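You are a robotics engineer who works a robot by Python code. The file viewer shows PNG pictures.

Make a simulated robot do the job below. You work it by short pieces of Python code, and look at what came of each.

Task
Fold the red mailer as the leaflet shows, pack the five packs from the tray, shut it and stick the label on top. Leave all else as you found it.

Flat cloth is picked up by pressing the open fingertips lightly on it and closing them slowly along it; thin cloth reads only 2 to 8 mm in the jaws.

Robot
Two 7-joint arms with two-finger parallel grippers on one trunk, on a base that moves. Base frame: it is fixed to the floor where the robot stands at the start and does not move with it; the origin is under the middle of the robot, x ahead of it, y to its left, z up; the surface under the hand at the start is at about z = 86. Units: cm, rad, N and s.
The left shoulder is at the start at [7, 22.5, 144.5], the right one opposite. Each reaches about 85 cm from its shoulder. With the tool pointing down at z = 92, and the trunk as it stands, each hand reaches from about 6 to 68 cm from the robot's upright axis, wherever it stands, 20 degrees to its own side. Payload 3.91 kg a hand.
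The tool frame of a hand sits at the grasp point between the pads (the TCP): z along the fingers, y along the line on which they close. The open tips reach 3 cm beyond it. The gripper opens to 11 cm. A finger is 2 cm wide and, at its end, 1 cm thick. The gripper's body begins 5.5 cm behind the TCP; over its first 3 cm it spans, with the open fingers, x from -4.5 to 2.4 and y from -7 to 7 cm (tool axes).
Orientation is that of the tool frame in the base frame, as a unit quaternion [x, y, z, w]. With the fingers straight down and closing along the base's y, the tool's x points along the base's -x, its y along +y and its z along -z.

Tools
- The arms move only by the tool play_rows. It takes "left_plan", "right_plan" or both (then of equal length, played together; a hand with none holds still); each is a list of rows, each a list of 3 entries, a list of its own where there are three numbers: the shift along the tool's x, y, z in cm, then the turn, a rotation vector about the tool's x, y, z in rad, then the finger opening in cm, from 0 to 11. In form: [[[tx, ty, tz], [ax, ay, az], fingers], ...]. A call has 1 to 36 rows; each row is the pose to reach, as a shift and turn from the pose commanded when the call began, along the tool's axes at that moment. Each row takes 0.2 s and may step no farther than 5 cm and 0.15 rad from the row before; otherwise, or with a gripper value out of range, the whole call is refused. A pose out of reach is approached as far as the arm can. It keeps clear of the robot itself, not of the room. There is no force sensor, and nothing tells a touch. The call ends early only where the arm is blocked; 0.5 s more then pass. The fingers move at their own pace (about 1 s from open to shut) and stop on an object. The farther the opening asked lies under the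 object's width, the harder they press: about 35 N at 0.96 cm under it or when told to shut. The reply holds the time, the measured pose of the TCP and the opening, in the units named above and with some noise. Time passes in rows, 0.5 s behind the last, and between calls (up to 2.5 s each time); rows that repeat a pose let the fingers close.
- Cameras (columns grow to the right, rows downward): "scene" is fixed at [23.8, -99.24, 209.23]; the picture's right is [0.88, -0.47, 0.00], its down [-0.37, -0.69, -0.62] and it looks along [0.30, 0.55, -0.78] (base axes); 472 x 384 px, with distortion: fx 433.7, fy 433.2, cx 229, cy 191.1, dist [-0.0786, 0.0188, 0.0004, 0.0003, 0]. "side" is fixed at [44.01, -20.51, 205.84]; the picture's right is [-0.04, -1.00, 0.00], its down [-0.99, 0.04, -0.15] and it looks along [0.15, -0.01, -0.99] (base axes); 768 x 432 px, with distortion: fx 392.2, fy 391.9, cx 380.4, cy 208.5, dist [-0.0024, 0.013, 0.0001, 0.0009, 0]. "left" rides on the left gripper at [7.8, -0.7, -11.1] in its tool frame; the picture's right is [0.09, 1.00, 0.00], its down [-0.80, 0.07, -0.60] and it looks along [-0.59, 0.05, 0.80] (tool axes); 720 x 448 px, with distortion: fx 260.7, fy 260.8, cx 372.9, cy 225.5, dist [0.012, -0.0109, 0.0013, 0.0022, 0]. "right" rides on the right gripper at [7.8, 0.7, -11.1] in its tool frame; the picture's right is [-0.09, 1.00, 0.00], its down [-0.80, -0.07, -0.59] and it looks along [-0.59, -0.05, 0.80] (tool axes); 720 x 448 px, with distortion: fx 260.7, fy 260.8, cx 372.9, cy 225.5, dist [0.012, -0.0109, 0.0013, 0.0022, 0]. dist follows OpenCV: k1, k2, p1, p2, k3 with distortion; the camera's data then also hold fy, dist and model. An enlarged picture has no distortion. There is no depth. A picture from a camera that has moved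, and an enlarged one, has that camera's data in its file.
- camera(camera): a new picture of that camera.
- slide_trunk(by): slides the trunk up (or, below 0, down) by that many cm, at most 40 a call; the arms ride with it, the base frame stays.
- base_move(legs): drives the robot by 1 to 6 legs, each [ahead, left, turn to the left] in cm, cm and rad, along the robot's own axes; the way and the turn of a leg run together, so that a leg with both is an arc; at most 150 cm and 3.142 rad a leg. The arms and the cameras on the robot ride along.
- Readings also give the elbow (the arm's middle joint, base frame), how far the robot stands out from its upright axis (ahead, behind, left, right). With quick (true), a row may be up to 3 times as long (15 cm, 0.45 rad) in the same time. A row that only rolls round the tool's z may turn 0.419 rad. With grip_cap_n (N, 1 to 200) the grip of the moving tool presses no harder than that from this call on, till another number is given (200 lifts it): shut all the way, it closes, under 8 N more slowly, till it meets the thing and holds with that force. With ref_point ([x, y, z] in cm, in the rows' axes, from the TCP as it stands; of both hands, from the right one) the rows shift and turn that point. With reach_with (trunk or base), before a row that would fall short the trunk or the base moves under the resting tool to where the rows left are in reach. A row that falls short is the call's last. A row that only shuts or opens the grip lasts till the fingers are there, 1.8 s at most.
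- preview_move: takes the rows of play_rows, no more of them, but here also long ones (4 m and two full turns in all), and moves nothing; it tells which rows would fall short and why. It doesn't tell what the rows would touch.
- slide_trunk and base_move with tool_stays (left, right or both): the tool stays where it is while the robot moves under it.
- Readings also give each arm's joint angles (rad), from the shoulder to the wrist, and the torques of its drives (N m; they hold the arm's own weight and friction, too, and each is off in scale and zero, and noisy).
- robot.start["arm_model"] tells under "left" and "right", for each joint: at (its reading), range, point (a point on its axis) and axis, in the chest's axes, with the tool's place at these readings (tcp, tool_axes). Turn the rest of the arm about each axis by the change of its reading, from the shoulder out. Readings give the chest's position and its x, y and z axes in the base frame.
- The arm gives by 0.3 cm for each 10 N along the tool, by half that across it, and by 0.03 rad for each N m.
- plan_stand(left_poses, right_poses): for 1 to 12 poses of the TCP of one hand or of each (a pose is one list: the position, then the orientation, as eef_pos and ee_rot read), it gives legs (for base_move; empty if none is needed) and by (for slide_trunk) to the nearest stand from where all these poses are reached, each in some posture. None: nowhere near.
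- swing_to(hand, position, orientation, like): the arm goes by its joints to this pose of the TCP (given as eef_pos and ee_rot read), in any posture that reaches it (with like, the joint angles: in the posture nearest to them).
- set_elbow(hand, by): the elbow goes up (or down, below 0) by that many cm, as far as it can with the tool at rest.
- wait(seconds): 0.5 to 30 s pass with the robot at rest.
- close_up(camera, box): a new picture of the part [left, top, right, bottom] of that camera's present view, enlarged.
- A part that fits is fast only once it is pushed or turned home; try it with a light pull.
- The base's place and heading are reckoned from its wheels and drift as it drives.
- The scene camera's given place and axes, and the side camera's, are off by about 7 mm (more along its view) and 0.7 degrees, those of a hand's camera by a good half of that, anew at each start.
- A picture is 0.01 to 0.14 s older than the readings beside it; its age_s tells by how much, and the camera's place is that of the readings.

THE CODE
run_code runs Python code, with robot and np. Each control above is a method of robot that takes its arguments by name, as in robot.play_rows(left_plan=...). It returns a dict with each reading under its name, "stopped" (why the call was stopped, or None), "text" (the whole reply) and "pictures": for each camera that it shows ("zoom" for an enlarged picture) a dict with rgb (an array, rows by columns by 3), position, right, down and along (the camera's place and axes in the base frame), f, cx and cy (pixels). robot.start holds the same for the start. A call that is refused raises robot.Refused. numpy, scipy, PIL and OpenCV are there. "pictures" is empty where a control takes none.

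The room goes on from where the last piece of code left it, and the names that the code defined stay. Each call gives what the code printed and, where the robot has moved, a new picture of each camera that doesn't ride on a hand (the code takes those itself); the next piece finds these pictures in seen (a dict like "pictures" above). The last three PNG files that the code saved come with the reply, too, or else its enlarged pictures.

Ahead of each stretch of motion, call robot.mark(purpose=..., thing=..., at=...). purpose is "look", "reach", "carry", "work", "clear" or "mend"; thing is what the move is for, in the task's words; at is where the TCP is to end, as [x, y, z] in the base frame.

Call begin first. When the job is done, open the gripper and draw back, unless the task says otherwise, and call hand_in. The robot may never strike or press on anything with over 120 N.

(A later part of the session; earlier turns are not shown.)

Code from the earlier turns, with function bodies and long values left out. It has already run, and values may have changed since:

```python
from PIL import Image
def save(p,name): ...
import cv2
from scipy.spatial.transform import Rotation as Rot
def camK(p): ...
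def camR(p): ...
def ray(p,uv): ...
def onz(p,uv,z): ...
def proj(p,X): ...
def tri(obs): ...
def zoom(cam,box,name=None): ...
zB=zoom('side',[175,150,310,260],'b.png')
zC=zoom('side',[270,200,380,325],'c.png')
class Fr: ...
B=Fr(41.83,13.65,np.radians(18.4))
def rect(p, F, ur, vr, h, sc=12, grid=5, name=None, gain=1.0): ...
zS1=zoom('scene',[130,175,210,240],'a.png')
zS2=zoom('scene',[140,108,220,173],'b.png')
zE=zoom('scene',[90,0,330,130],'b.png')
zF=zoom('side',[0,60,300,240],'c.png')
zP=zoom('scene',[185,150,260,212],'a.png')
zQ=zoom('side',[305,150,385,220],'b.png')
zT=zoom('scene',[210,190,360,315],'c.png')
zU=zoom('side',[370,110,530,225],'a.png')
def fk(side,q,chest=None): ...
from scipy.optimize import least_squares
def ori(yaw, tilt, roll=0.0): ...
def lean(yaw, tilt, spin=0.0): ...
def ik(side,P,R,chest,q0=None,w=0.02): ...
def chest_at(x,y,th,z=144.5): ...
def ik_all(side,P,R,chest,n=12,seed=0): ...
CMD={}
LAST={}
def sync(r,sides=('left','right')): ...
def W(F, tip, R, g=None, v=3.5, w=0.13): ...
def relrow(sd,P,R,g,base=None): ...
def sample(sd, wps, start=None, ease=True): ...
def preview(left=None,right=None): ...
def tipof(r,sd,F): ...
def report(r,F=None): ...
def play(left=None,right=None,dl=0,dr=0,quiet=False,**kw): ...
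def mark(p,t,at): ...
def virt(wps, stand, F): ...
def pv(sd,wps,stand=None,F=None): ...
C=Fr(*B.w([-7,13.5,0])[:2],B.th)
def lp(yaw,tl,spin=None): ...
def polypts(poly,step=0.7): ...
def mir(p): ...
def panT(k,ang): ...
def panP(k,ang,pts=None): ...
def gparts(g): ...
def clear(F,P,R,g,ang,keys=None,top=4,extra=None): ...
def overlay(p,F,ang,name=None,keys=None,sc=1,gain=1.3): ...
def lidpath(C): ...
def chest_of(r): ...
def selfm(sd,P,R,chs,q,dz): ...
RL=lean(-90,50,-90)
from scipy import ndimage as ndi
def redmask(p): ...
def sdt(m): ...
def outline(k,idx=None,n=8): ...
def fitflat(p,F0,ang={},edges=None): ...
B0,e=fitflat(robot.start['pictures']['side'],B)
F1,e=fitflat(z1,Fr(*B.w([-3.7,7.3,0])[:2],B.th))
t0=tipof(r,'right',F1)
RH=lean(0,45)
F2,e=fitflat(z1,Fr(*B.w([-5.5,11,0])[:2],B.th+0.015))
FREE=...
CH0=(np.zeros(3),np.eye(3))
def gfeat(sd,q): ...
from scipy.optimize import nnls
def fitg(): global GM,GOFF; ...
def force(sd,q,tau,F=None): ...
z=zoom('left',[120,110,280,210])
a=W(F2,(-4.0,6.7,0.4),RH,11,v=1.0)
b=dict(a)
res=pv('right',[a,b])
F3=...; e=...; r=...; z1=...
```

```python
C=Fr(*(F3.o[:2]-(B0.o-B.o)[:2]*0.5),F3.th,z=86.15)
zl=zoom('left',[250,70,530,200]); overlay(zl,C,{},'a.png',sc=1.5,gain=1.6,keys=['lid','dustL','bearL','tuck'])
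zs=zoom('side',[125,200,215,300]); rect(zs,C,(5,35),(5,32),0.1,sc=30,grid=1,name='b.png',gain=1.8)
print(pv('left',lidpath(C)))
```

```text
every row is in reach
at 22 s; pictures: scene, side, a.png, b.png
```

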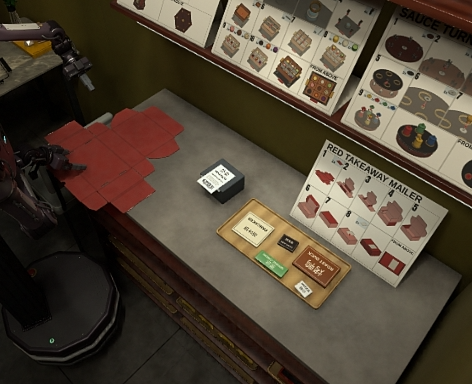

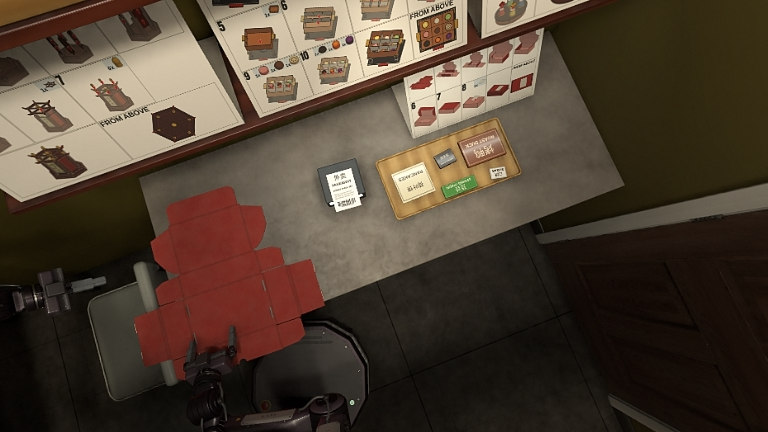

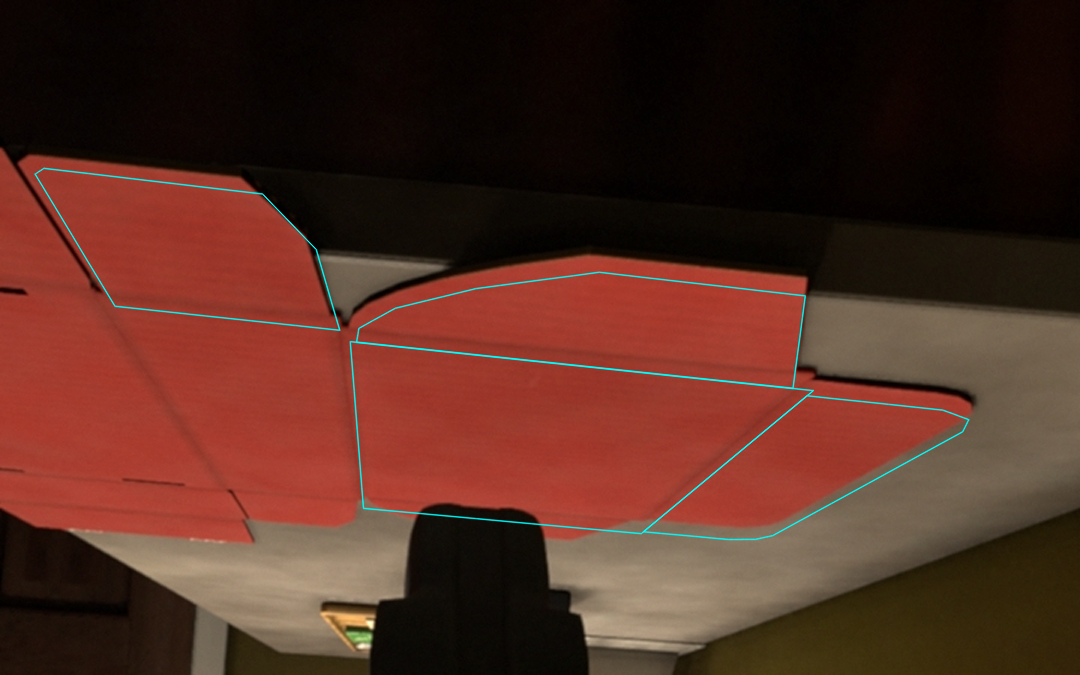

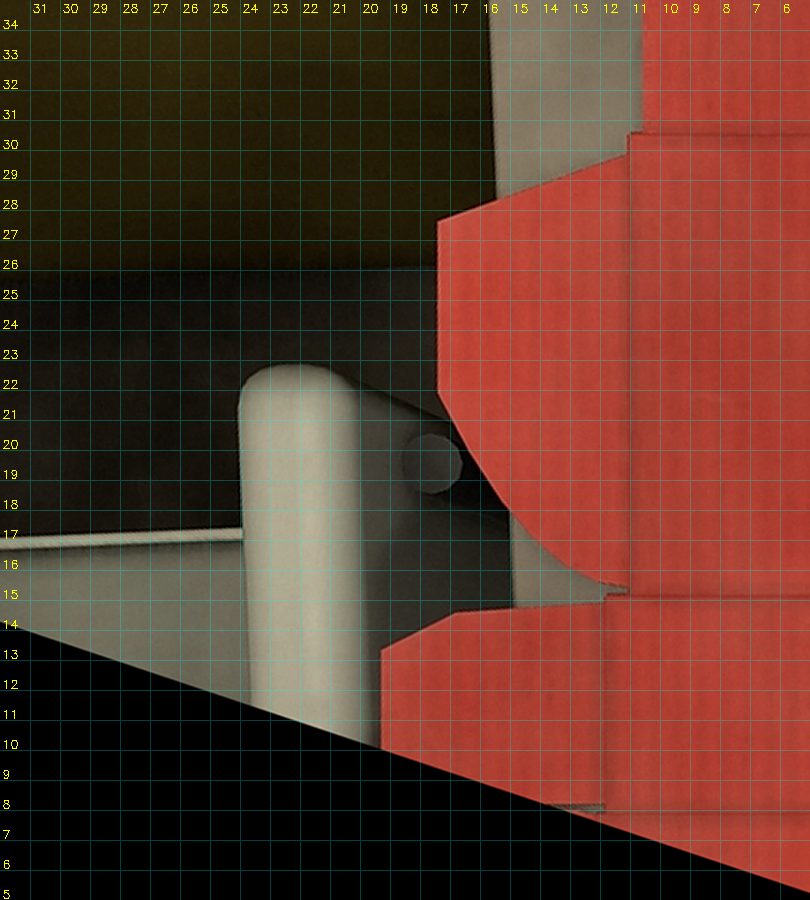

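```python
t=tipof(LAST['r'],'right',C)
a=dict(P=CMD['right'][0]+B.R@np.array([0,1.3,0]),R=CMD['right'][1],g=11,v=0.7,w=.1)
up=dict(a); up['P']=a['P']+B.R@np.array([0.3,-0.5,1.8]); up['v']=1.2
RH=lean(0,45)
h1=W(C,(-1.5,3.5,2.0),RH,11,v=2.5); h2=W(C,(-1.5,3.5,0.15),RH,11,v=1.0)
wl=W(C,(24.3,22.3,1.5),RL,0,v=1.5)
print(pv('right',[a,up,h1,h2]),pv('left',[wl]))
mark('carry','red mailer',a)
r=play(right=[a],quiet=True)
mark('reach','red mailer lid',wl)
r=play(right=[up,h1,h2],left=[wl]); print(force('right',r['right_joint angles'],r['right_joint torques']))
z1=zoom('side',[100,150,360,400]); F4,e=fitflat(z1,Fr(*B.w([-4.2,14.5,0])[:2],F3.th)); print('now',B.l(F4.o).round(2),np.degrees(F4.th-B.th),e,tipof(r,'right',F4))
C=Fr(*(F4.o[:2]-(B0.o-B.o)[:2]*0.5),F4.th,z=86.15)
zl=zoom('left',[230,130,510,300]); overlay(zl,C,{},'a.png',sc=1.5,gain=1.6,keys=['lid','dustL','bearL','tuck'])
zs=zoom('side',[85,200,215,300]); rect(zs,C,(5,35),(5,32),0.1,sc=30,grid=1,name='b.png',gain=1.8)
```

```text
every row is in reach every row is in reach
left tip [24.2  22.39  1.6 ] dev [-0.09  0.09  0.1 ] drot [-0.001  0.003  0.002] g 0.02 elbow [-2. 33. 37.] 
    q [1.131, 0.838, -1.799, 0.534, -0.812, 1.166, 0.251] tau [14.03, 5.56, 2.8, -2.17, 0.23, 0.93, -0.04]
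right tip [-1.4   3.55  0.81] dev [0.05 0.06 0.61] drot [-0.    -0.022 -0.002] g 10.98 elbow [-32. -25.  17.] 
    q [0.232, 0.002, -1.613, 1.56, 1.218, -0.976, 0.143] tau [0.19, -2.44, 0.21, 1.3, -0.47, -1.63, 0.22]
t 25.6 stopped None chest z 132.37 base [-4.42, 12.3, -0.004]
[ -2.3   0.2 -14.4]
now [-4.67 14.44  0.  ] -2.838902035943857 0.6093321087221426 [-1.18145693  2.38183968  0.95692228]
at 26 s; pictures: scene, side, a.png, b.png
```

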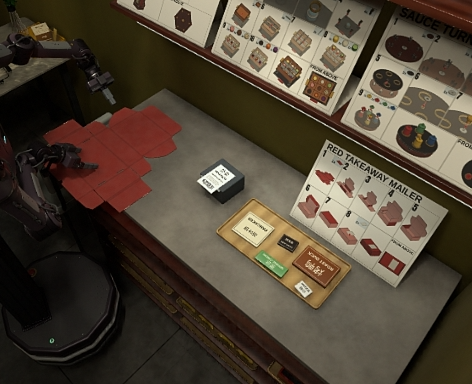

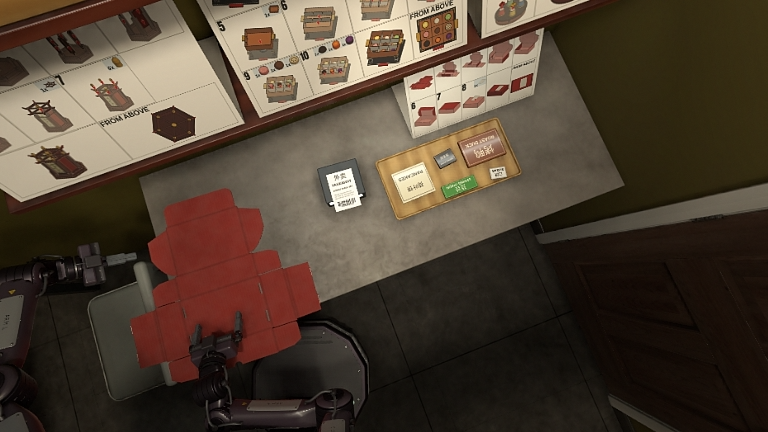

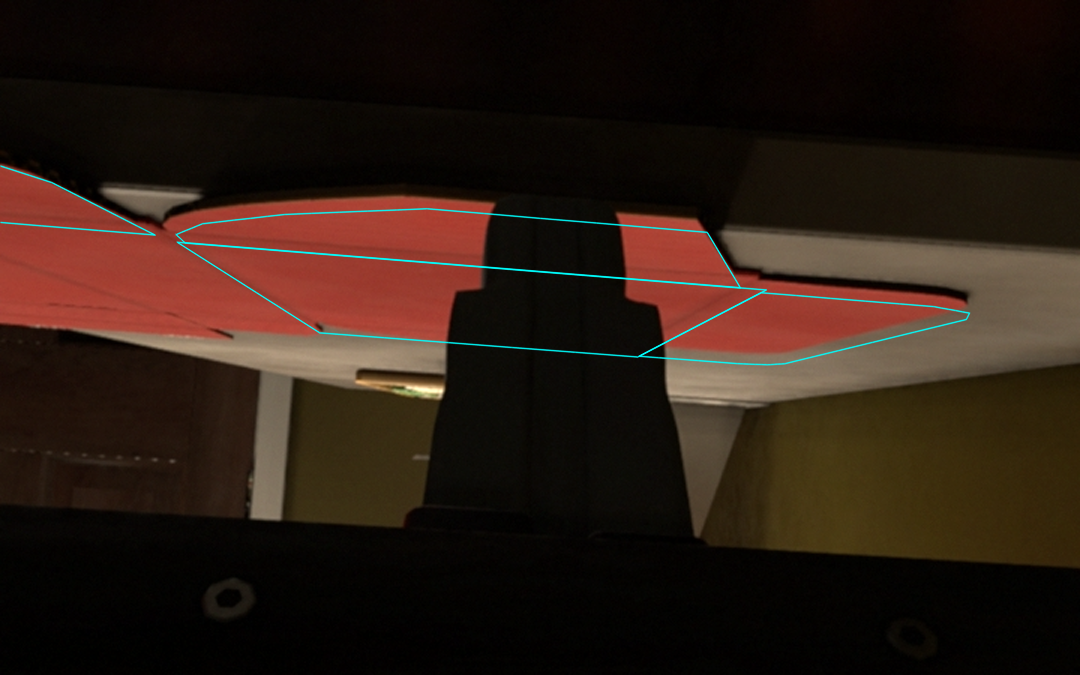

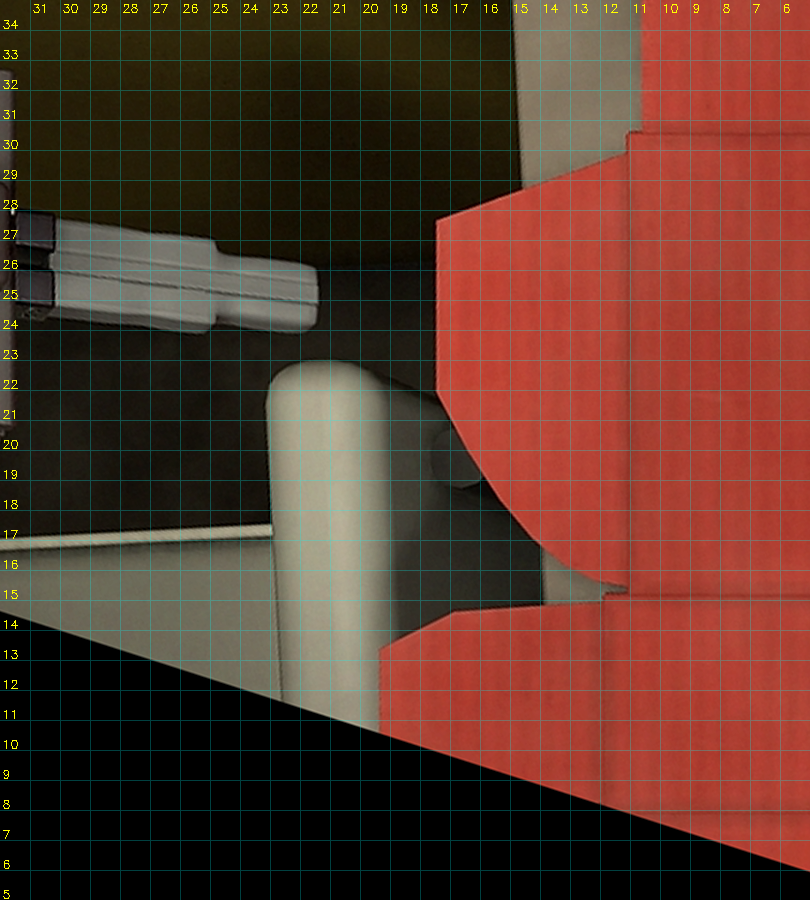

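```python
CL=Fr(*C.w([0,0.55,0])[:2],C.th,z=86.15)
lp_=lidpath(CL)[1:5]
lp_=[W(CL,(24.3,19.0,-1.0),RL,0)]+lp_
for w in lp_: w['v']=1.4
print(pv('left',lp_))
mark('work','red mailer back wall',lp_[-1])
r=play(left=lp_)
zl=robot.camera(camera='right')['pictures']['right']; Image.fromarray(zl['rgb'][::-1,::-1].astype('uint8')).save('a.png')
zs=zoom('scene',[40,60,210,200],'b.png')
```

```text
every row is in reach
left tip [20.88 14.39  7.5 ] dev [-0.04  0.04 -0.05] drot [ 0.002  0.003 -0.   ] g 0.02 elbow [-7. 39. 39.] 
    q [1.051, 1.127, -1.401, 1.176, -0.913, 0.742, 0.389] tau [14.35, 4.23, 6.17, 1.43, 0.61, 2.04, -0.03]
right tip [-1.12  2.51  0.85] dev [-0.02  0.2   0.65] drot [ 0.002 -0.023  0.004] g 10.98 elbow [-31. -27.  17.] 
    q [0.232, 0.003, -1.611, 1.562, 1.215, -0.976, 0.143] tau [0.17, -2.26, 0.2, 1.48, -0.09, -1.7, 0.09]
t 28.9 stopped None chest z 132.56 base [-4.42, 12.3, -0.004]
at 29 s; pictures: scene, side, a.png, b.png
```

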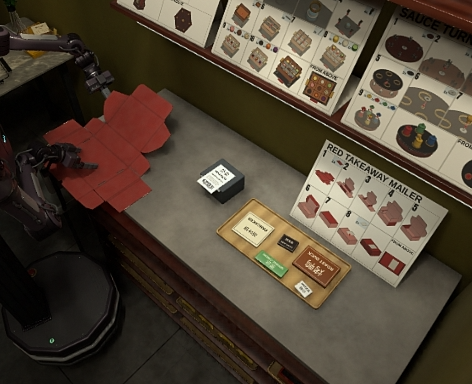

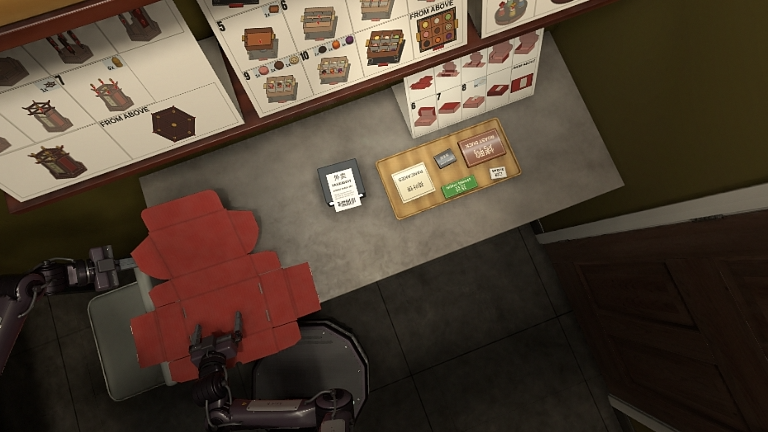

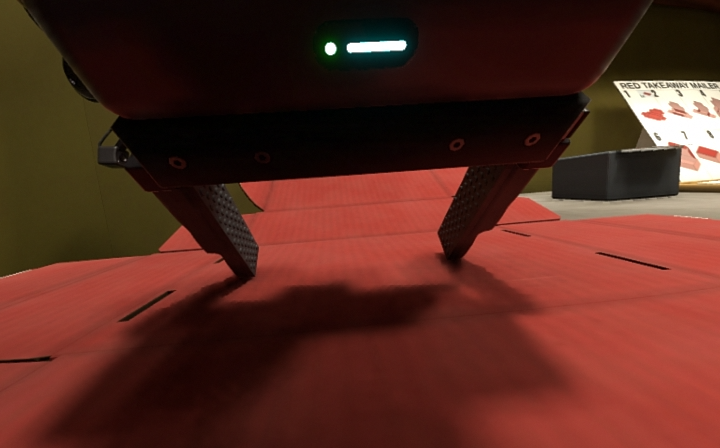

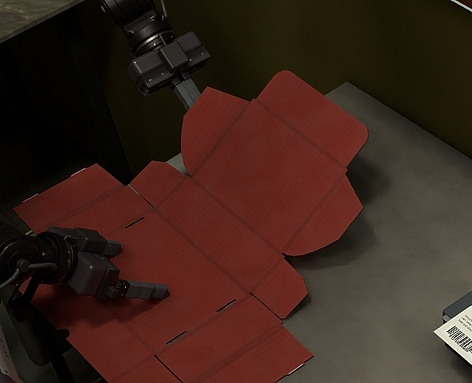

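```python
pairs=[((zS1,(153,47)),(zC,(296,189)),86.3),((zS1,(361,155)),(zC,(455,94)),86.35),((zS1,(183,298)),(zC,(510,249)),86.35),((zS1,(284,83)),(zC,(370,117)),86.3),((zS1,(88,233)),(zC,(430,289)),86.3),((zS2,(384,223)),(zB,(502,100)),86.3),((zS2,(162,70)),(zB,(229,195)),86.3),((zS2,(420,292)),(zB,(588,107)),86.3),((zS2,(360,338)),(zB,(611,173)),86.3),((zS2,(75,50)),(zB,(161,259)),86.3),((zS2,(222,344)),(zB,(561,276)),86.3),((zS1,(344,33)),(zB,(668,265)),86.3),((zE,(150,196)),(zF,(354,285)),86.15),
 ((zE,(41,22)),(zF,(46,368)),None),((zE,(222,119)),(zF,(609,152)),None),((zP,(78,191)),(zQ,(328,385)),None),((zP,(166,267)),(zQ,(485,341)),None),((zP,(226,89)),(zQ,(266,156)),None),((zP,(315,160)),(zQ,(420,114)),None),((zT,(27,128)),(zU,(186,414)),None),((zT,(329,361)),(zU,(653,240)),None)]
def corr(p,x):
    p=dict(p); Rr=Rot.from_rotvec(x[:3]).as_matrix()
    for k in ('right','down','along'): p[k]=Rr@np.array(p[k])
    p['position']=np.array(p['position'])+x[3:6]; return p
def f(x):
    o=[]
    for a,b,z in pairs[:19]:
        pa=corr(a[0],x)
        if z: X=onz(b[0],b[1],z); oo,v=ray(pa,a[1]); o+=list(np.cross(X-oo,v)/0.1)
        else: o+=[sum(tri([(pa,a[1]),b])[1])/0.1]
    return np.array(o+list(x[:3]/0.012)+list(x[3:]/0.8))
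XS=least_squares(f,np.zeros(6),loss='soft_l1').x; print(XS.round(4),np.abs(f(XS)).mean())
_zoom=zoom
def zoom(cam,box,name=None):
    p=_zoom(cam,box,name); return corr(p,XS) if cam=='scene' else p
def drawgrip(im,p,r,sd,sc=1,off=np.zeros(3)):
    P=np.array(r[sd+'_eef_pos'])+off; R=Rot.from_quat(r[sd+'_ee_rot']).as_matrix(); G=gparts(r[sd+'_gripper_width'])
    for n in ('tip+','tip-','fin+','fin-'):
        b=np.array(G[n],float); cs=np.array([[b[0,i],b[1,j],b[2,k]] for i in (0,1) for j in (0,1) for k in (0,1)]); uv=(proj(p,P+cs@R.T)+0.5)*sc-0.5
        for i in range(8):
            for j in range(i):
                if bin(i^j).count('1')==1: cv2.line(im,tuple((uv[i]*8).astype(int).tolist()),tuple((uv[j]*8).astype(int).tolist()),(255,255,0),1,cv2.LINE_AA,3)
    return im
def edgeD(p):
    im=np.asarray(p['rgb']).astype('uint8'); m=redmask(p); b=m^ndi.binary_erosion(m)
    return ndi.distance_transform_edt(~b)
FREE_E={'tuck':[0,1,2,3,4,5,6],'dustL':[1,2,3,4,5],'dustR':[1,2,3,4,5],'bearL':[2,3,4],'bearR':[2,3,4],'fearL':[2,3,4],'fearR':[2,3,4],'front':[1],'inL':[0,1,5,9,10],'inR':[0,1,5,9,10],'outL':[0,2],'outR':[0,2]}
def fitang(ps,F,ang,names,keys=None,pose=False):
    Ds=[sdt(redmask(p)) for p in ps]; keys=keys or FREE_E; OL={k:outline(k,FREE_E[k],6) for k in keys}
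    def mk(x):
        a=dict(ang); a.update(dict(zip(names,x))); FF=Fr(*F.w([x[-3],x[-2],0])[:2],F.th+np.radians(x[-1]),F.o[2]) if pose else F; return a,FF
    def f(x):
        a,FF=mk(x); X=FF.w(np.concatenate([panP(k,a,OL[k]) for k in keys])); o=[]
        for p,D in zip(ps,Ds):
            uv=proj(p,X); o.append(ndi.map_coordinates(D,[uv[:,1],uv[:,0]],order=1,mode='nearest'))
        return np.concatenate(o)
    x=np.array([ang.get(n,0.)+0.01 for n in names]+([0.01]*3 if pose else []))
    for sc in (6,1.5): x=least_squares(f,x,loss='arctan',f_scale=sc,jac=lambda x:np.array([(f(x+0.1*e)-f(x-0.1*e))/0.2 for e in np.eye(len(x))]).T,max_nfev=40).x
    a,FF=mk(x); print({k:round(float(v),1) for k,v in a.items()},x[-3:].round(2) if pose else '','inl',(np.abs(f(x))<1.5).mean().round(2)); return a,FF
def look(F,ang,sb=(30,50,220,225),tb=(100,170,350,400),keys=None):
    p1=zoom('scene',sb); p2=zoom('side',tb); return p1,p2
def show(ps,F,ang,names=('a.png','b.png'),scs=(2,1.4),keys=None):
    for p,n,sc in zip(ps,names,scs):
        im=overlay(p,F,ang,sc=sc,keys=keys)
        for sd in ('left','right'): drawgrip(im,p,LAST['r'],sd,sc)
        Image.fromarray(im).save(n)
CS=Fr(F4.o[0],F4.o[1],F4.th,86.15)
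ps=look(CS,{}); A,_=fitang(ps,CS,{'back':30,'lid':12,'dustL':15},['back','lid','dustL','tuck','dustR'],keys=['tuck','dustL','dustR','bearL','bearR']); show(ps,CS,A)
```

```text
[ 2.000e-04 -1.500e-03 -1.390e-02 -6.579e-01  1.848e-01  4.653e-01] 0.5186268439709094
{'back': 22.3, 'lid': 7.3, 'dustL': 48.4, 'tuck': 0.4, 'dustR': -2.4}  inl 0.83
at 29 s; pictures: a.png, b.png
```

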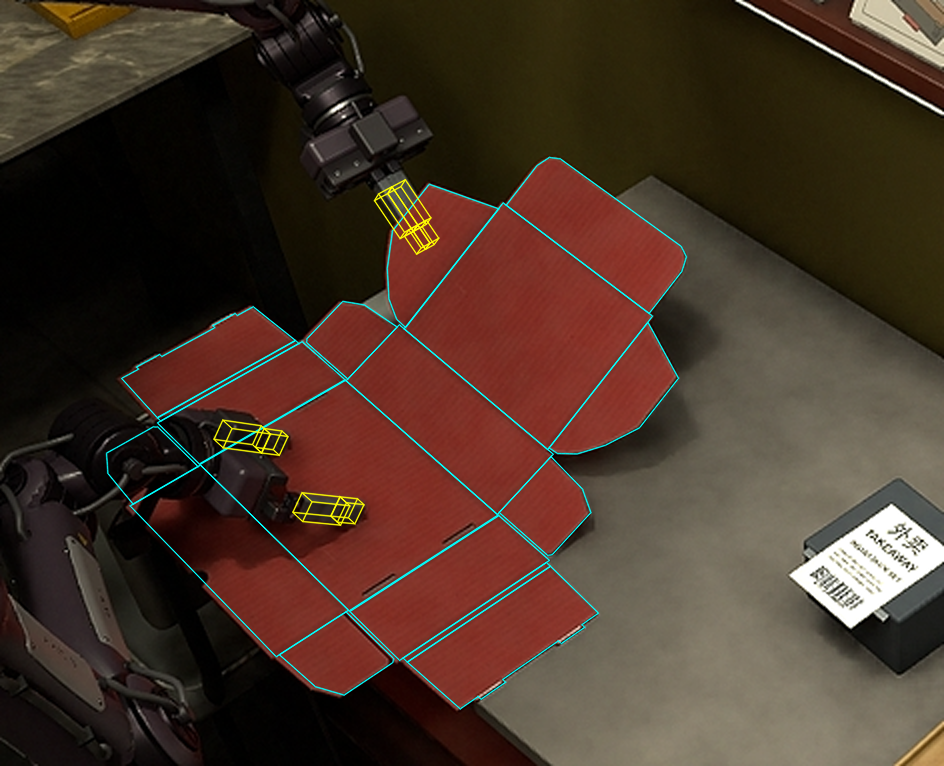

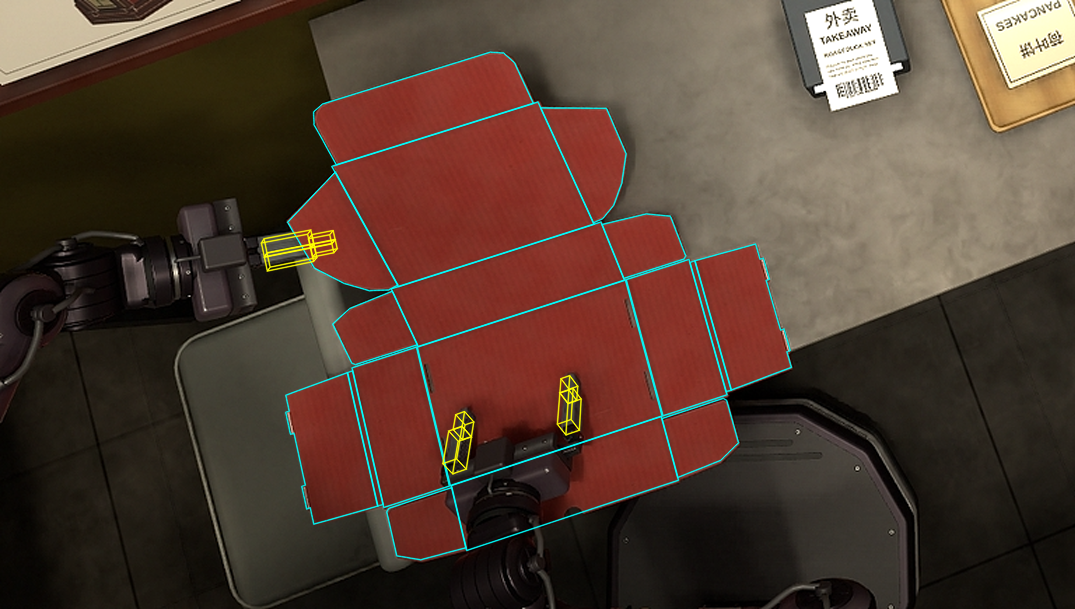

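```python
r=LAST['r']; print(force('left',r['left_joint angles'],r['left_joint torques']))
def arcp(ps,rr,vv,F=None,R=None,v=1.6): return W(F or CL,(7.85+rr*np.cos(np.radians(ps)),vv,rr*np.sin(np.radians(ps))),RL if R is None else R,0,v=v)
def solve_lid(w,F,dust,lid=6):
    tipl=F.l(w['P']+3*w['R'][:,2]); a0=np.degrees(np.arctan2(tipl[2],tipl[0]-7.85))
    for a in np.arange(a0-3,150,0.5):
        ang={'back':a,'lid':lid,'dustL':dust}
        if clear(F,w['P'],w['R'],0,ang,keys=['lid','back','tuck'],top=1)[0][0]>0.05: break
    return tipl.round(1),round(a,1),clear(F,w['P'],w['R'],0,ang,top=4),clear(F,w['P'],w['R'],0,ang,keys=['dustL'],top=2)
for ps,rr,vv in [(20,14.3,10),(35,14.3,10),(55,14.3,10),(75,14.3,10),(95,14.3,10),(115,14,10)]:
    for d in (28,48): print(d,solve_lid(arcp(ps,rr,vv),CL,d)[:3])
print(pv('left',[arcp(*a) for a in [(20,14.3,10),(35,14.3,10),(55,14.3,10),(75,14.3,10),(95,14.3,10),(115,14,10),(125,14,10)]]))
P=np.array(r['right_eef_pos']); R=Rot.from_quat(r['right_ee_rot']).as_matrix()
for a in (110,120,130): print(a,clear(C,P,R,11,{'back':a,'lid':8,'dustL':30},keys=['lid','tuck','back','dustL','dustR'],top=2))
```

```text
[-1.9 -1.3  3.3]
28 (array([21.3, 10. ,  4.9]), np.float64(28.5), [(-1.2, 'dustL', 'body'), (-0.4, 'dustL', 'car-'), (-0.1, 'dustL', 'fin-'), (0.1, 'dustL', 'car+')])
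48 (array([21.3, 10. ,  4.9]), np.float64(28.5), [(-0.3, 'dustL', 'body'), (0.0, 'dustL', 'box'), (0.1, 'dustL', 'fin-'), (0.1, 'lid', 'fin-')])
28 (array([19.6, 10. ,  8.2]), np.float64(43.0), [(-1.2, 'dustL', 'body'), (-0.1, 'dustL', 'car-'), (0.1, 'dustL', 'fin-'), (0.1, 'lid', 'fin-')])
48 (array([19.6, 10. ,  8.2]), np.float64(43.0), [(-0.2, 'dustL', 'body'), (0.1, 'dustL', 'fin-'), (0.1, 'lid', 'fin-'), (0.2, 'dustL', 'box')])
28 (array([16.1, 10. , 11.7]), np.float64(61.5), [(-1.2, 'dustL', 'body'), (0.1, 'dustL', 'fin-'), (0.1, 'lid', 'fin-'), (0.6, 'dustL', 'car-')])
48 (array([16.1, 10. , 11.7]), np.float64(61.5), [(-0.2, 'dustL', 'body'), (0.1, 'dustL', 'fin-'), (0.1, 'lid', 'fin-'), (0.7, 'dustL', 'tip-')])
28 (array([11.6, 10. , 13.8]), np.float64(79.5), [(-0.5, 'dustL', 'body'), (0.2, 'dustL', 'fin-'), (0.2, 'lid', 'fin-'), (0.7, 'dustL', 'tip-')])
48 (array([11.6, 10. , 13.8]), np.float64(79.5), [(0.2, 'dustL', 'fin-'), (0.2, 'lid', 'fin-'), (0.4, 'dustL', 'body'), (0.7, 'dustL', 'tip-')])
28 (array([ 6.6, 10. , 14.2]), np.float64(97.0), [(0.1, 'dustL', 'fin-'), (0.1, 'lid', 'fin-'), (0.1, 'lid', 'tip-'), (0.2, 'dustL', 'tip-')])
48 (array([ 6.6, 10. , 14.2]), np.float64(97.0), [(0.1, 'dustL', 'fin-'), (0.1, 'lid', 'fin-'), (0.1, 'lid', 'tip-'), (0.2, 'dustL', 'tip-')])
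28 (array([ 1.9, 10. , 12.7]), np.float64(117.5), [(0.1, 'lid', 'tip-'), (0.2, 'dustL', 'tip-'), (0.8, 'dustL', 'fin-'), (0.8, 'lid', 'fin-')])
48 (array([ 1.9, 10. , 12.7]), np.float64(117.5), [(0.1, 'lid', 'tip-'), (0.2, 'dustL', 'tip-'), (0.8, 'dustL', 'fin-'), (0.8, 'lid', 'fin-')])
every row is in reach
110 [(7.2, 'back', 'tip-'), (7.4, 'back', 'tip+')]
120 [(4.4, 'tuck', 'drum'), (4.5, 'lid', 'box')]
130 [(-0.0, 'tuck', 'drum'), (1.4, 'lid', 'box')]
at 29 s; pictures: scene, side
```

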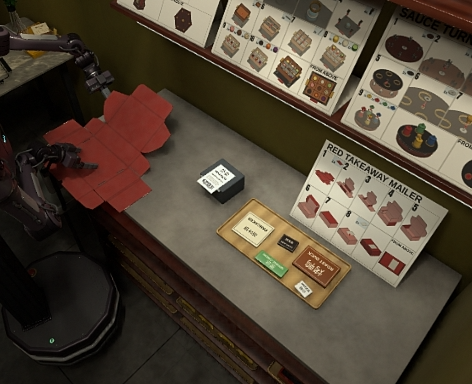

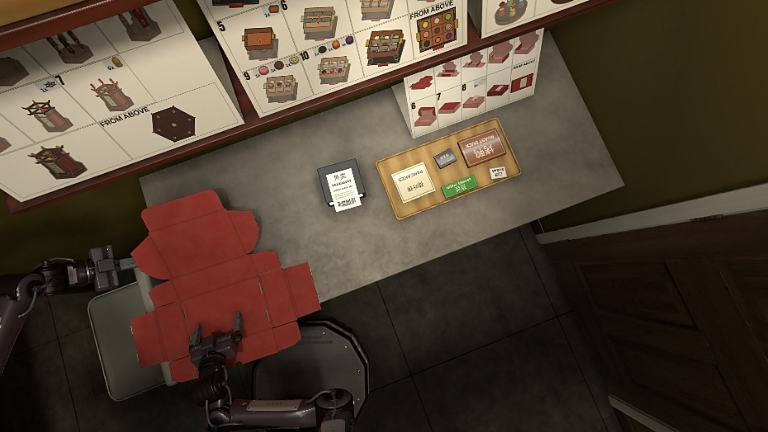

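```python
path=[arcp(22,15.3,10.6,v=1.2),arcp(35,15.8,10.3,v=1.8),arcp(50,15.8,10.2,v=2),arcp(65,15.6,10.2,v=2),arcp(80,15.2,10.0,v=2),arcp(92,14.8,9.8,v=1.8),arcp(103,14.5,9.7,v=1.5)]
for w in path[1::2]+path[-1:]: print(solve_lid(w,CL,45,7)[:3])
mark('work','red mailer back wall',path[-1])
r=play(left=path); print(force('left',r['left_joint angles'],r['left_joint torques']))
ps=look(CS,{}); A,_=fitang(ps,CS,{'back':104,'lid':8,'dustL':35},['back','lid','dustL','tuck','dustR'],keys=['tuck','dustL','dustR','bearL','bearR']); show(ps,CS,A)
```

```text
(array([20.8, 10.3,  9.1]), np.float64(39.0), [(-0.2, 'dustL', 'body'), (0.0, 'dustL', 'fin-'), (0.1, 'dustL', 'tip-'), (0.1, 'lid', 'fin-')])
(array([14.4, 10.2, 14.1]), np.float64(69.0), [(0.1, 'lid', 'fin-'), (0.2, 'dustL', 'fin-'), (0.6, 'dustL', 'body'), (0.7, 'dustL', 'tip-')])
(array([ 7.3,  9.8, 14.8]), np.float64(93.5), [(0.1, 'dustL', 'fin-'), (0.1, 'lid', 'fin-'), (0.3, 'dustL', 'tip-'), (0.3, 'lid', 'tip-')])
(array([ 4.6,  9.7, 14.1]), np.float64(104.0), [(0.1, 'lid', 'fin-'), (0.1, 'lid', 'tip-'), (0.2, 'dustL', 'fin-'), (0.2, 'dustL', 'tip-')])
left tip [ 4.55 10.12 14.11] dev [-0.02 -0.12 -0.03] drot [-0.004  0.002 -0.004] g 0.02 elbow [-19.  46.  47.] 
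    q [0.817, 1.653, -1.288, 2.061, -0.564, 0.52, 0.757] tau [5.88, 6.79, 4.9, 1.22, 0.91, 0.73, -0.08]
right tip [-1.11  2.45  0.85] dev [-0.01  0.16  0.65] drot [ 0.001 -0.023  0.001] g 10.98 elbow [-31. -27.  17.] 
    q [0.232, 0.003, -1.607, 1.56, 1.21, -0.977, 0.147] tau [0.65, -2.18, 0.54, 1.61, -0.2, -1.59, 0.16]
t 33.2 stopped None chest z 132.5 base [-4.42, 12.3, -0.004]
[-0.8  0.6 -1.6]
{'back': 108.4, 'lid': 7.2, 'dustL': -0.5, 'tuck': -29.1, 'dustR': -2.6}  inl 0.17
at 33 s; pictures: scene, side, a.png, b.png
```

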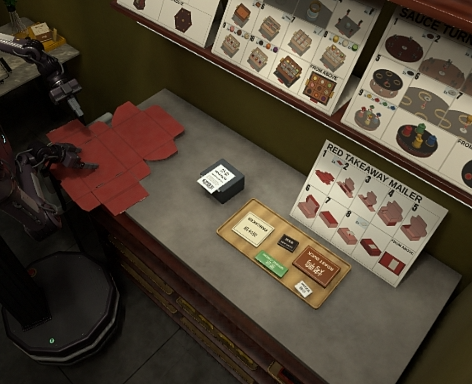

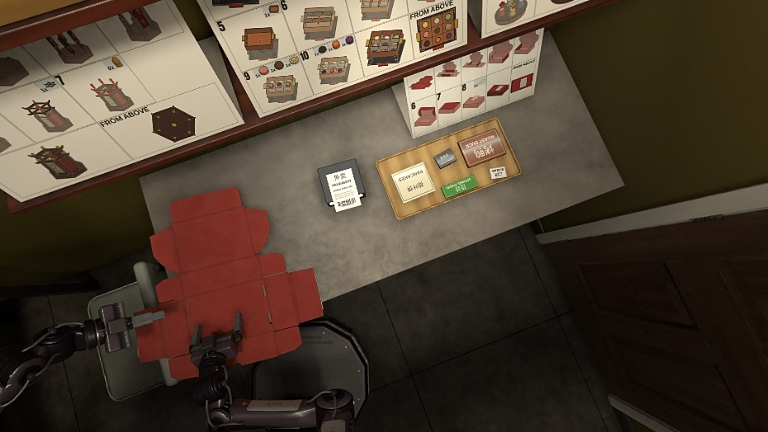

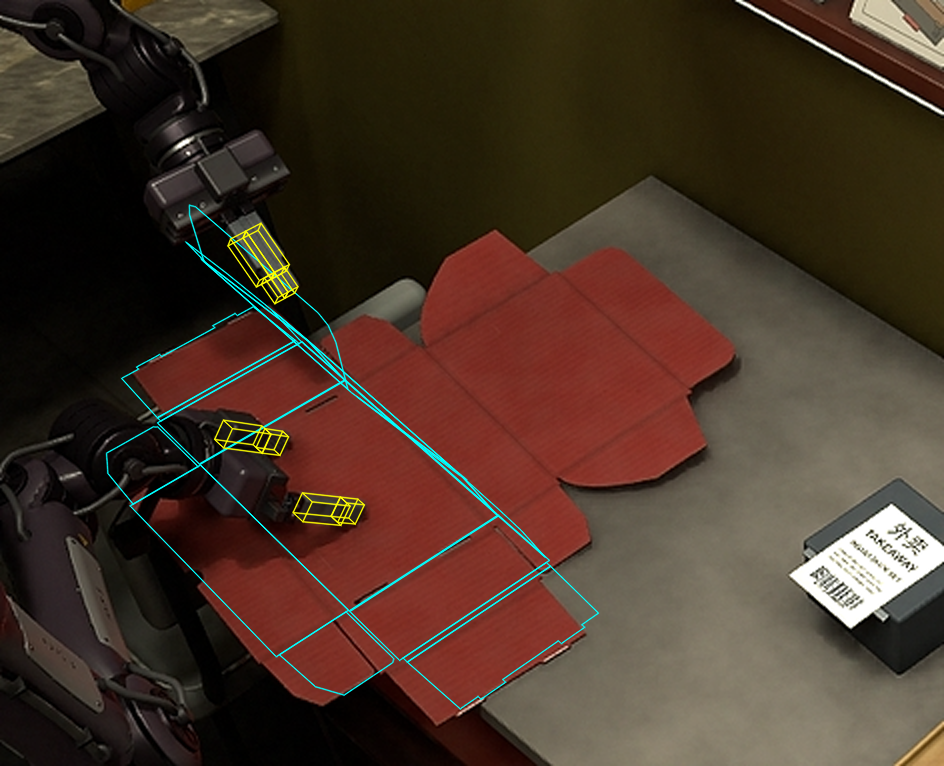

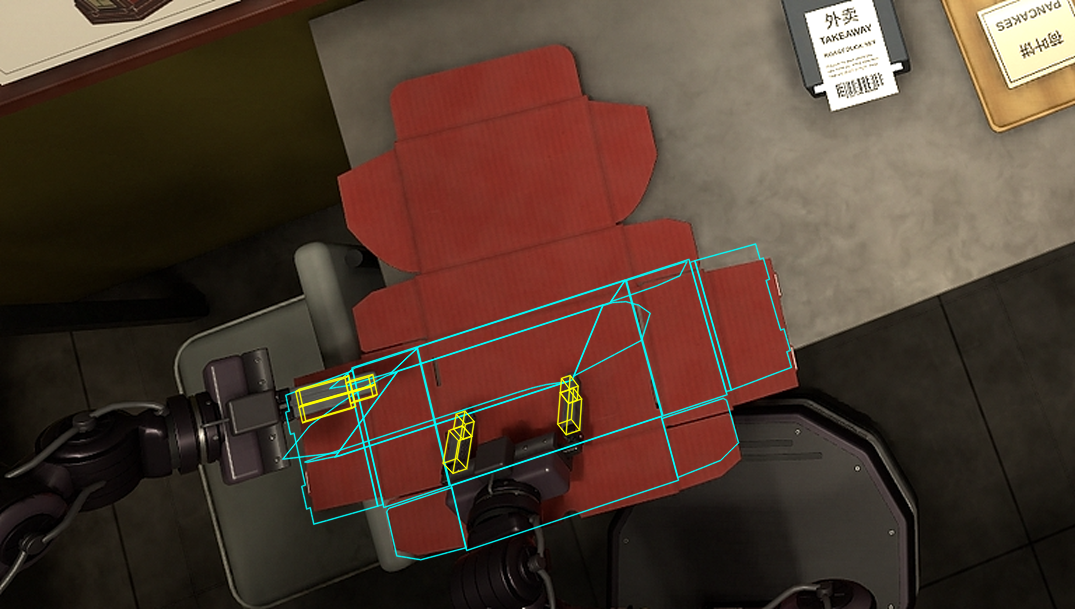

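```python
F5=Fr(*CS.w([-0.5,-1.2,0])[:2],CS.th-np.radians(5.5),86.15)
ps=[zoom('scene',(30,70,220,225)),zoom('side',(100,170,350,400))]
A,F5=fitang(ps,F5,{'back':5,'lid':2,'dustL':25},['back','lid','dustL','tuck','dustR'],pose=True)
A,F5=fitang(ps,F5,A,['back','lid','dustL','tuck','dustR','outL','outR','front'],pose=True); show(ps,F5,A)
print(B.l(F5.o).round(2),np.degrees(F5.th-B.th),tipof(LAST['r'],'right',F5))
zl=robot.camera(camera='right')['pictures']['right']; Image.fromarray(zl['rgb'][::-1,::-1].astype('uint8')).save('c.png')
```

```text
{'back': 7.2, 'lid': -3.1, 'dustL': 41.9, 'tuck': -1.1, 'dustR': -1.6} [0.05 0.5  1.66] inl 0.69
{'back': 7.3, 'lid': -3.0, 'dustL': 42.1, 'tuck': -1.5, 'dustR': -1.5, 'outL': 1.0, 'outR': 0.4, 'front': 3.0} [-0.03 -0.07  0.07] inl 0.74
[-5.14 13.69  0.15] -6.6138499911993005 [-1.01607421  3.19895868  0.84724549]
at 33 s; pictures: a.png, b.png, c.png
```

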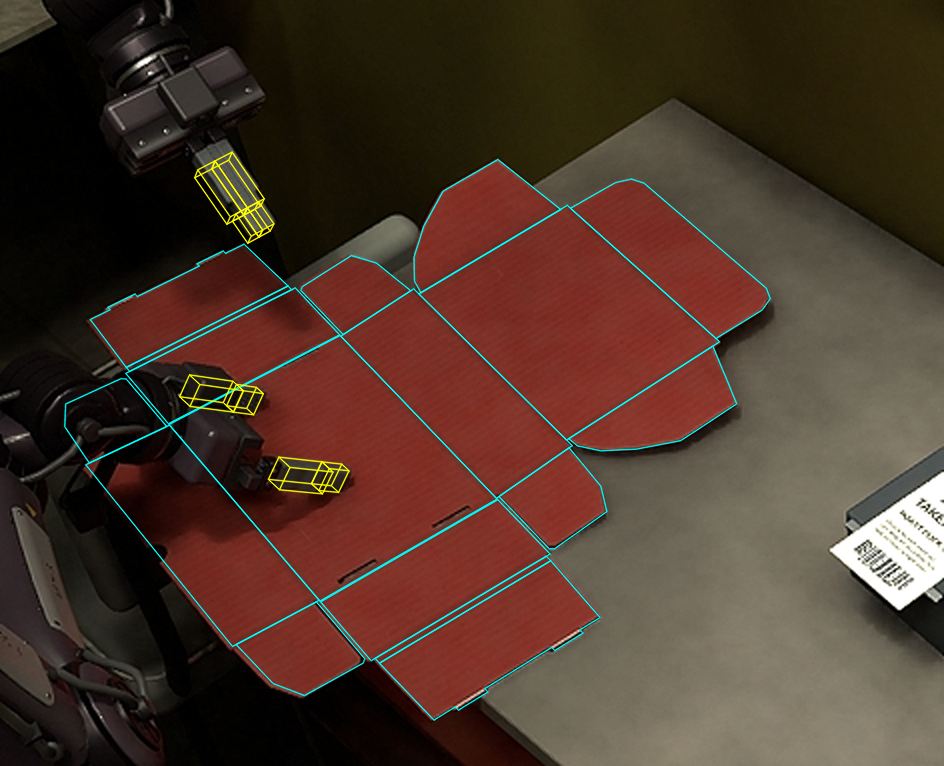

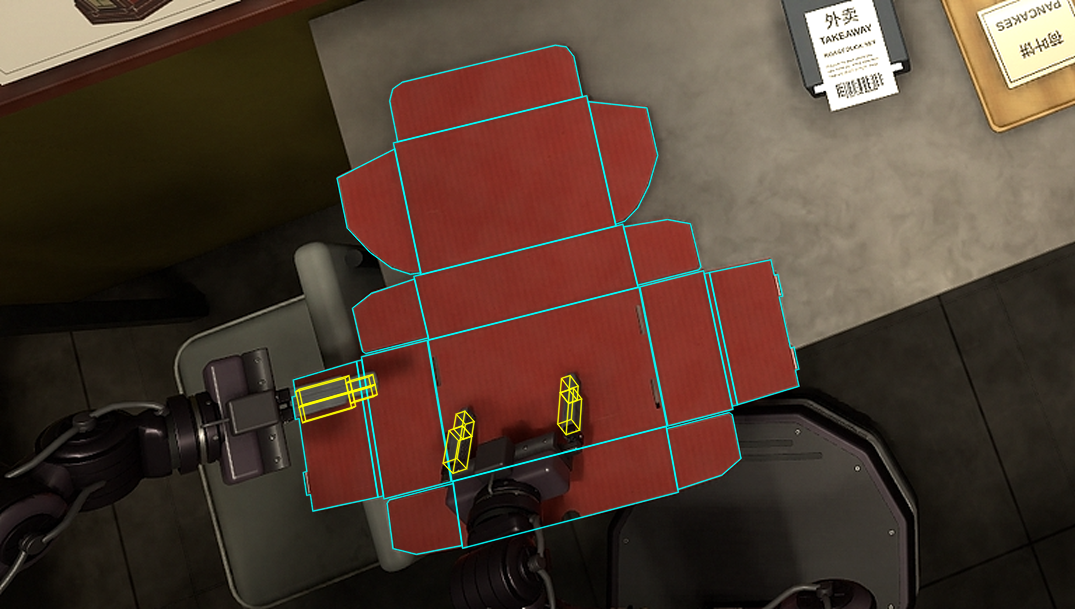

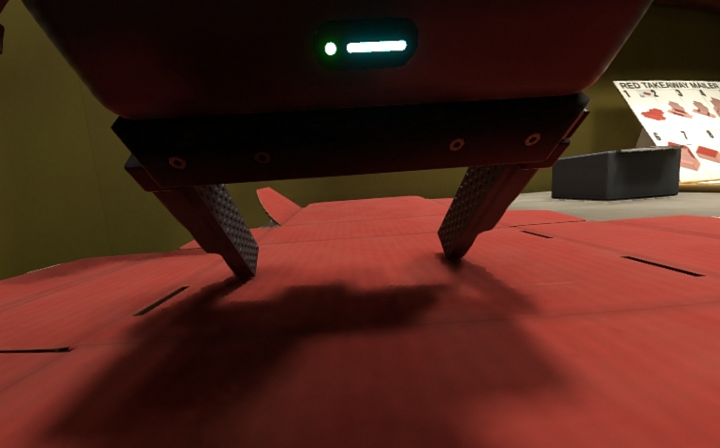

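```python
CS=F5; C=Fr(*(F5.o[:2]-(B0.o-B.o)[:2]*0.5),F5.th,z=86.15); CL=Fr(*C.w([0,0.3,0])[:2],C.th,z=86.15)
def mkpath(tl,yw=-90):
    R1=lean(yw,tl,yw); R2=lean(-90,tl,-90)
    pre=[W(CL,(16,18,10),lean(-90,57,-90),0,v=3),W(CL,(23.5,17.5,3.2),R1,0,v=2.5),W(CL,(24,15.5,1.5),R1,0,v=1.5),W(CL,(24,12.6,1.4),R1,0,v=1.0),W(CL,(24,9.8,1.9),R1,0,v=0.9)]
    return pre,[arcp(20,15.8,9.6,R=R1,v=1.5),arcp(35,15.5,9.6,R=R2,v=1.8),arcp(50,15.2,9.6,R=R2,v=2),arcp(65,15,9.6,R=R2,v=2),arcp(80,14.5,9.6,R=R2,v=2),arcp(92,14.2,9.6,R=R2,v=1.8),arcp(104,14,9.6,R=R2,v=1.5)]
for tl,yw in ((65,-90),(68,-90),(65,-82),(68,-82)):
    a,b=mkpath(tl,yw); print(tl,yw,pv('left',a+b))
a,b=mkpath(68,-90)
for w in a[:4]: print(clear(CL,w['P'],w['R'],0,A))
for w in a[4:]+b: print(solve_lid(w,CL,42,4))
```

```text
65 -90 every row is in reach
68 -90 every row is in reach
65 -82 every row is in reach
68 -82 every row is in reach
[(6.1, 'dustL', 'tip+'), (6.6, 'dustL', 'tip-'), (7.4, 'dustL', 'fin+'), (8.2, 'dustL', 'fin-')]
[(2.1, 'dustL', 'tip-'), (2.2, 'dustL', 'tip+'), (3.2, 'dustL', 'fin-'), (3.3, 'dustL', 'fin+')]
[(2.1, 'dustL', 'tip+'), (2.1, 'dustL', 'tip-'), (2.7, 'dustL', 'fin-'), (2.8, 'dustL', 'fin+')]
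[(0.2, 'dustL', 'tip-'), (0.3, 'dustL', 'tip+'), (0.8, 'dustL', 'fin-'), (0.9, 'dustL', 'fin+')]
(array([24. ,  9.8,  1.9]), np.float64(10.7), [(0.0, 'dustL', 'tip-'), (0.1, 'dustL', 'fin-'), (0.1, 'lid', 'fin-'), (0.1, 'lid', 'tip-')], [(0.0, 'dustL', 'tip-'), (0.1, 'dustL', 'fin-')])
(array([22.7,  9.6,  5.4]), np.float64(26.0), [(0.1, 'dustL', 'fin-'), (0.1, 'lid', 'fin-'), (0.4, 'dustL', 'tip-'), (0.4, 'lid', 'tip-')], [(0.1, 'dustL', 'fin-'), (0.4, 'dustL', 'tip-')])
(array([20.5,  9.6,  8.9]), np.float64(41.5), [(0.1, 'dustL', 'fin-'), (0.1, 'lid', 'fin-'), (0.5, 'dustL', 'tip-'), (0.5, 'lid', 'tip-')], [(0.1, 'dustL', 'fin-'), (0.5, 'dustL', 'tip-')])
(array([17.6,  9.6, 11.6]), np.float64(56.0), [(0.0, 'dustL', 'fin-'), (0.1, 'lid', 'fin-'), (0.5, 'dustL', 'tip-'), (0.5, 'lid', 'tip-')], [(0.0, 'dustL', 'fin-'), (0.5, 'dustL', 'tip-')])
(array([14.2,  9.6, 13.6]), np.float64(70.5), [(0.1, 'dustL', 'fin-'), (0.1, 'lid', 'fin-'), (0.6, 'dustL', 'tip-'), (0.6, 'lid', 'tip-')], [(0.1, 'dustL', 'fin-'), (0.6, 'dustL', 'tip-')])
(array([10.4,  9.6, 14.3]), np.float64(84.5), [(0.1, 'dustL', 'fin-'), (0.1, 'lid', 'fin-'), (0.6, 'dustL', 'tip-'), (0.6, 'lid', 'tip-')], [(0.1, 'dustL', 'fin-'), (0.6, 'dustL', 'tip-')])
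(array([ 7.4,  9.6, 14.2]), np.float64(95.5), [(0.1, 'dustL', 'fin-'), (0.1, 'lid', 'fin-'), (0.2, 'lid', 'tip-'), (0.3, 'dustL', 'tip-')], [(0.1, 'dustL', 'fin-'), (0.3, 'dustL', 'tip-')])
(array([ 4.5,  9.6, 13.6]), np.float64(107.5), [(0.1, 'lid', 'tip-'), (0.2, 'dustL', 'tip-'), (0.3, 'dustL', 'fin-'), (0.3, 'lid', 'fin-')], [(0.2, 'dustL', 'tip-'), (0.3, 'dustL', 'fin-')])
at 33 s; pictures: scene, side
```

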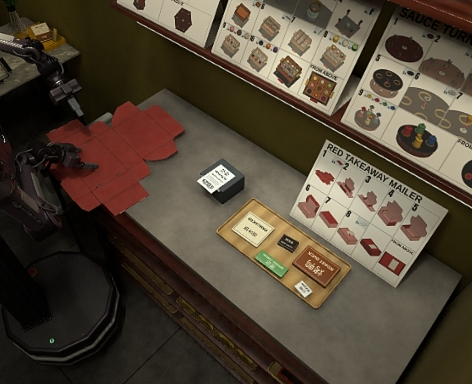

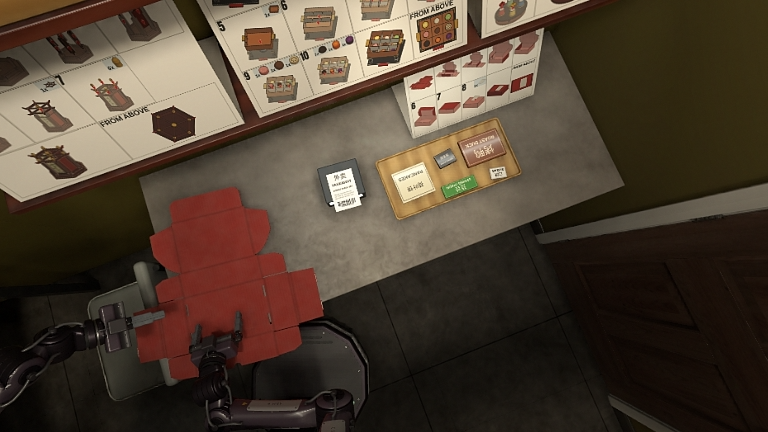

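```python
a,b=mkpath(68,-90)
for w in a[4:]+b: w['P']=w['P']+C.R@np.array([0,0.4,0])
hold=dict(P=CMD['right'][0]+np.array([0,0,-0.35]),R=CMD['right'][1],g=11,v=0.2,w=.1)
mark('mend','red mailer lid',a[3])
r=play(left=a[:4],right=[hold],quiet=True)
mark('work','red mailer back wall',b[2])
r=play(left=a[4:]+b[:3]); print(force('left',r['left_joint angles'],r['left_joint torques']),force('right',r['right_joint angles'],r['right_joint torques']))
ps=look(CS,{}); A,F6=fitang(ps,CS,{'back':52,'lid':7,'dustL':42},['back','lid','dustL','tuck','dustR'],pose=True); show(ps,F6,A)
```

```text
left tip [17.7  10.64 11.63] dev [0.06 0.33 0.  ] drot [ 0.007 -0.004  0.007] g 0.02 elbow [-10.  40.  40.] 
    q [1.096, 1.189, -1.613, 1.34, -0.428, 1.0, 0.688] tau [12.56, 1.83, 5.42, 3.38, 0.84, 2.21, -0.05]
right tip [-0.73  3.25  0.9 ] dev [0.13 0.23 1.04] drot [ 0.003 -0.027  0.004] g 10.98 elbow [-30. -28.  17.] 
    q [0.234, 0.002, -1.607, 1.559, 1.211, -0.972, 0.147] tau [-1.99, -0.26, -0.19, -0.62, -0.38, -2.46, 0.08]
t 39.2 stopped None chest z 132.4 base [-4.42, 12.3, -0.004]
[-5.  -3.3  1.4] [ -3.2  -1.  -19.1]
{'back': 49.4, 'lid': 7.9, 'dustL': 40.5, 'tuck': -0.5, 'dustR': -0.3} [-0.61 -0.33 -3.05] inl 0.62
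at 39 s; pictures: scene, side, a.png, b.png
```

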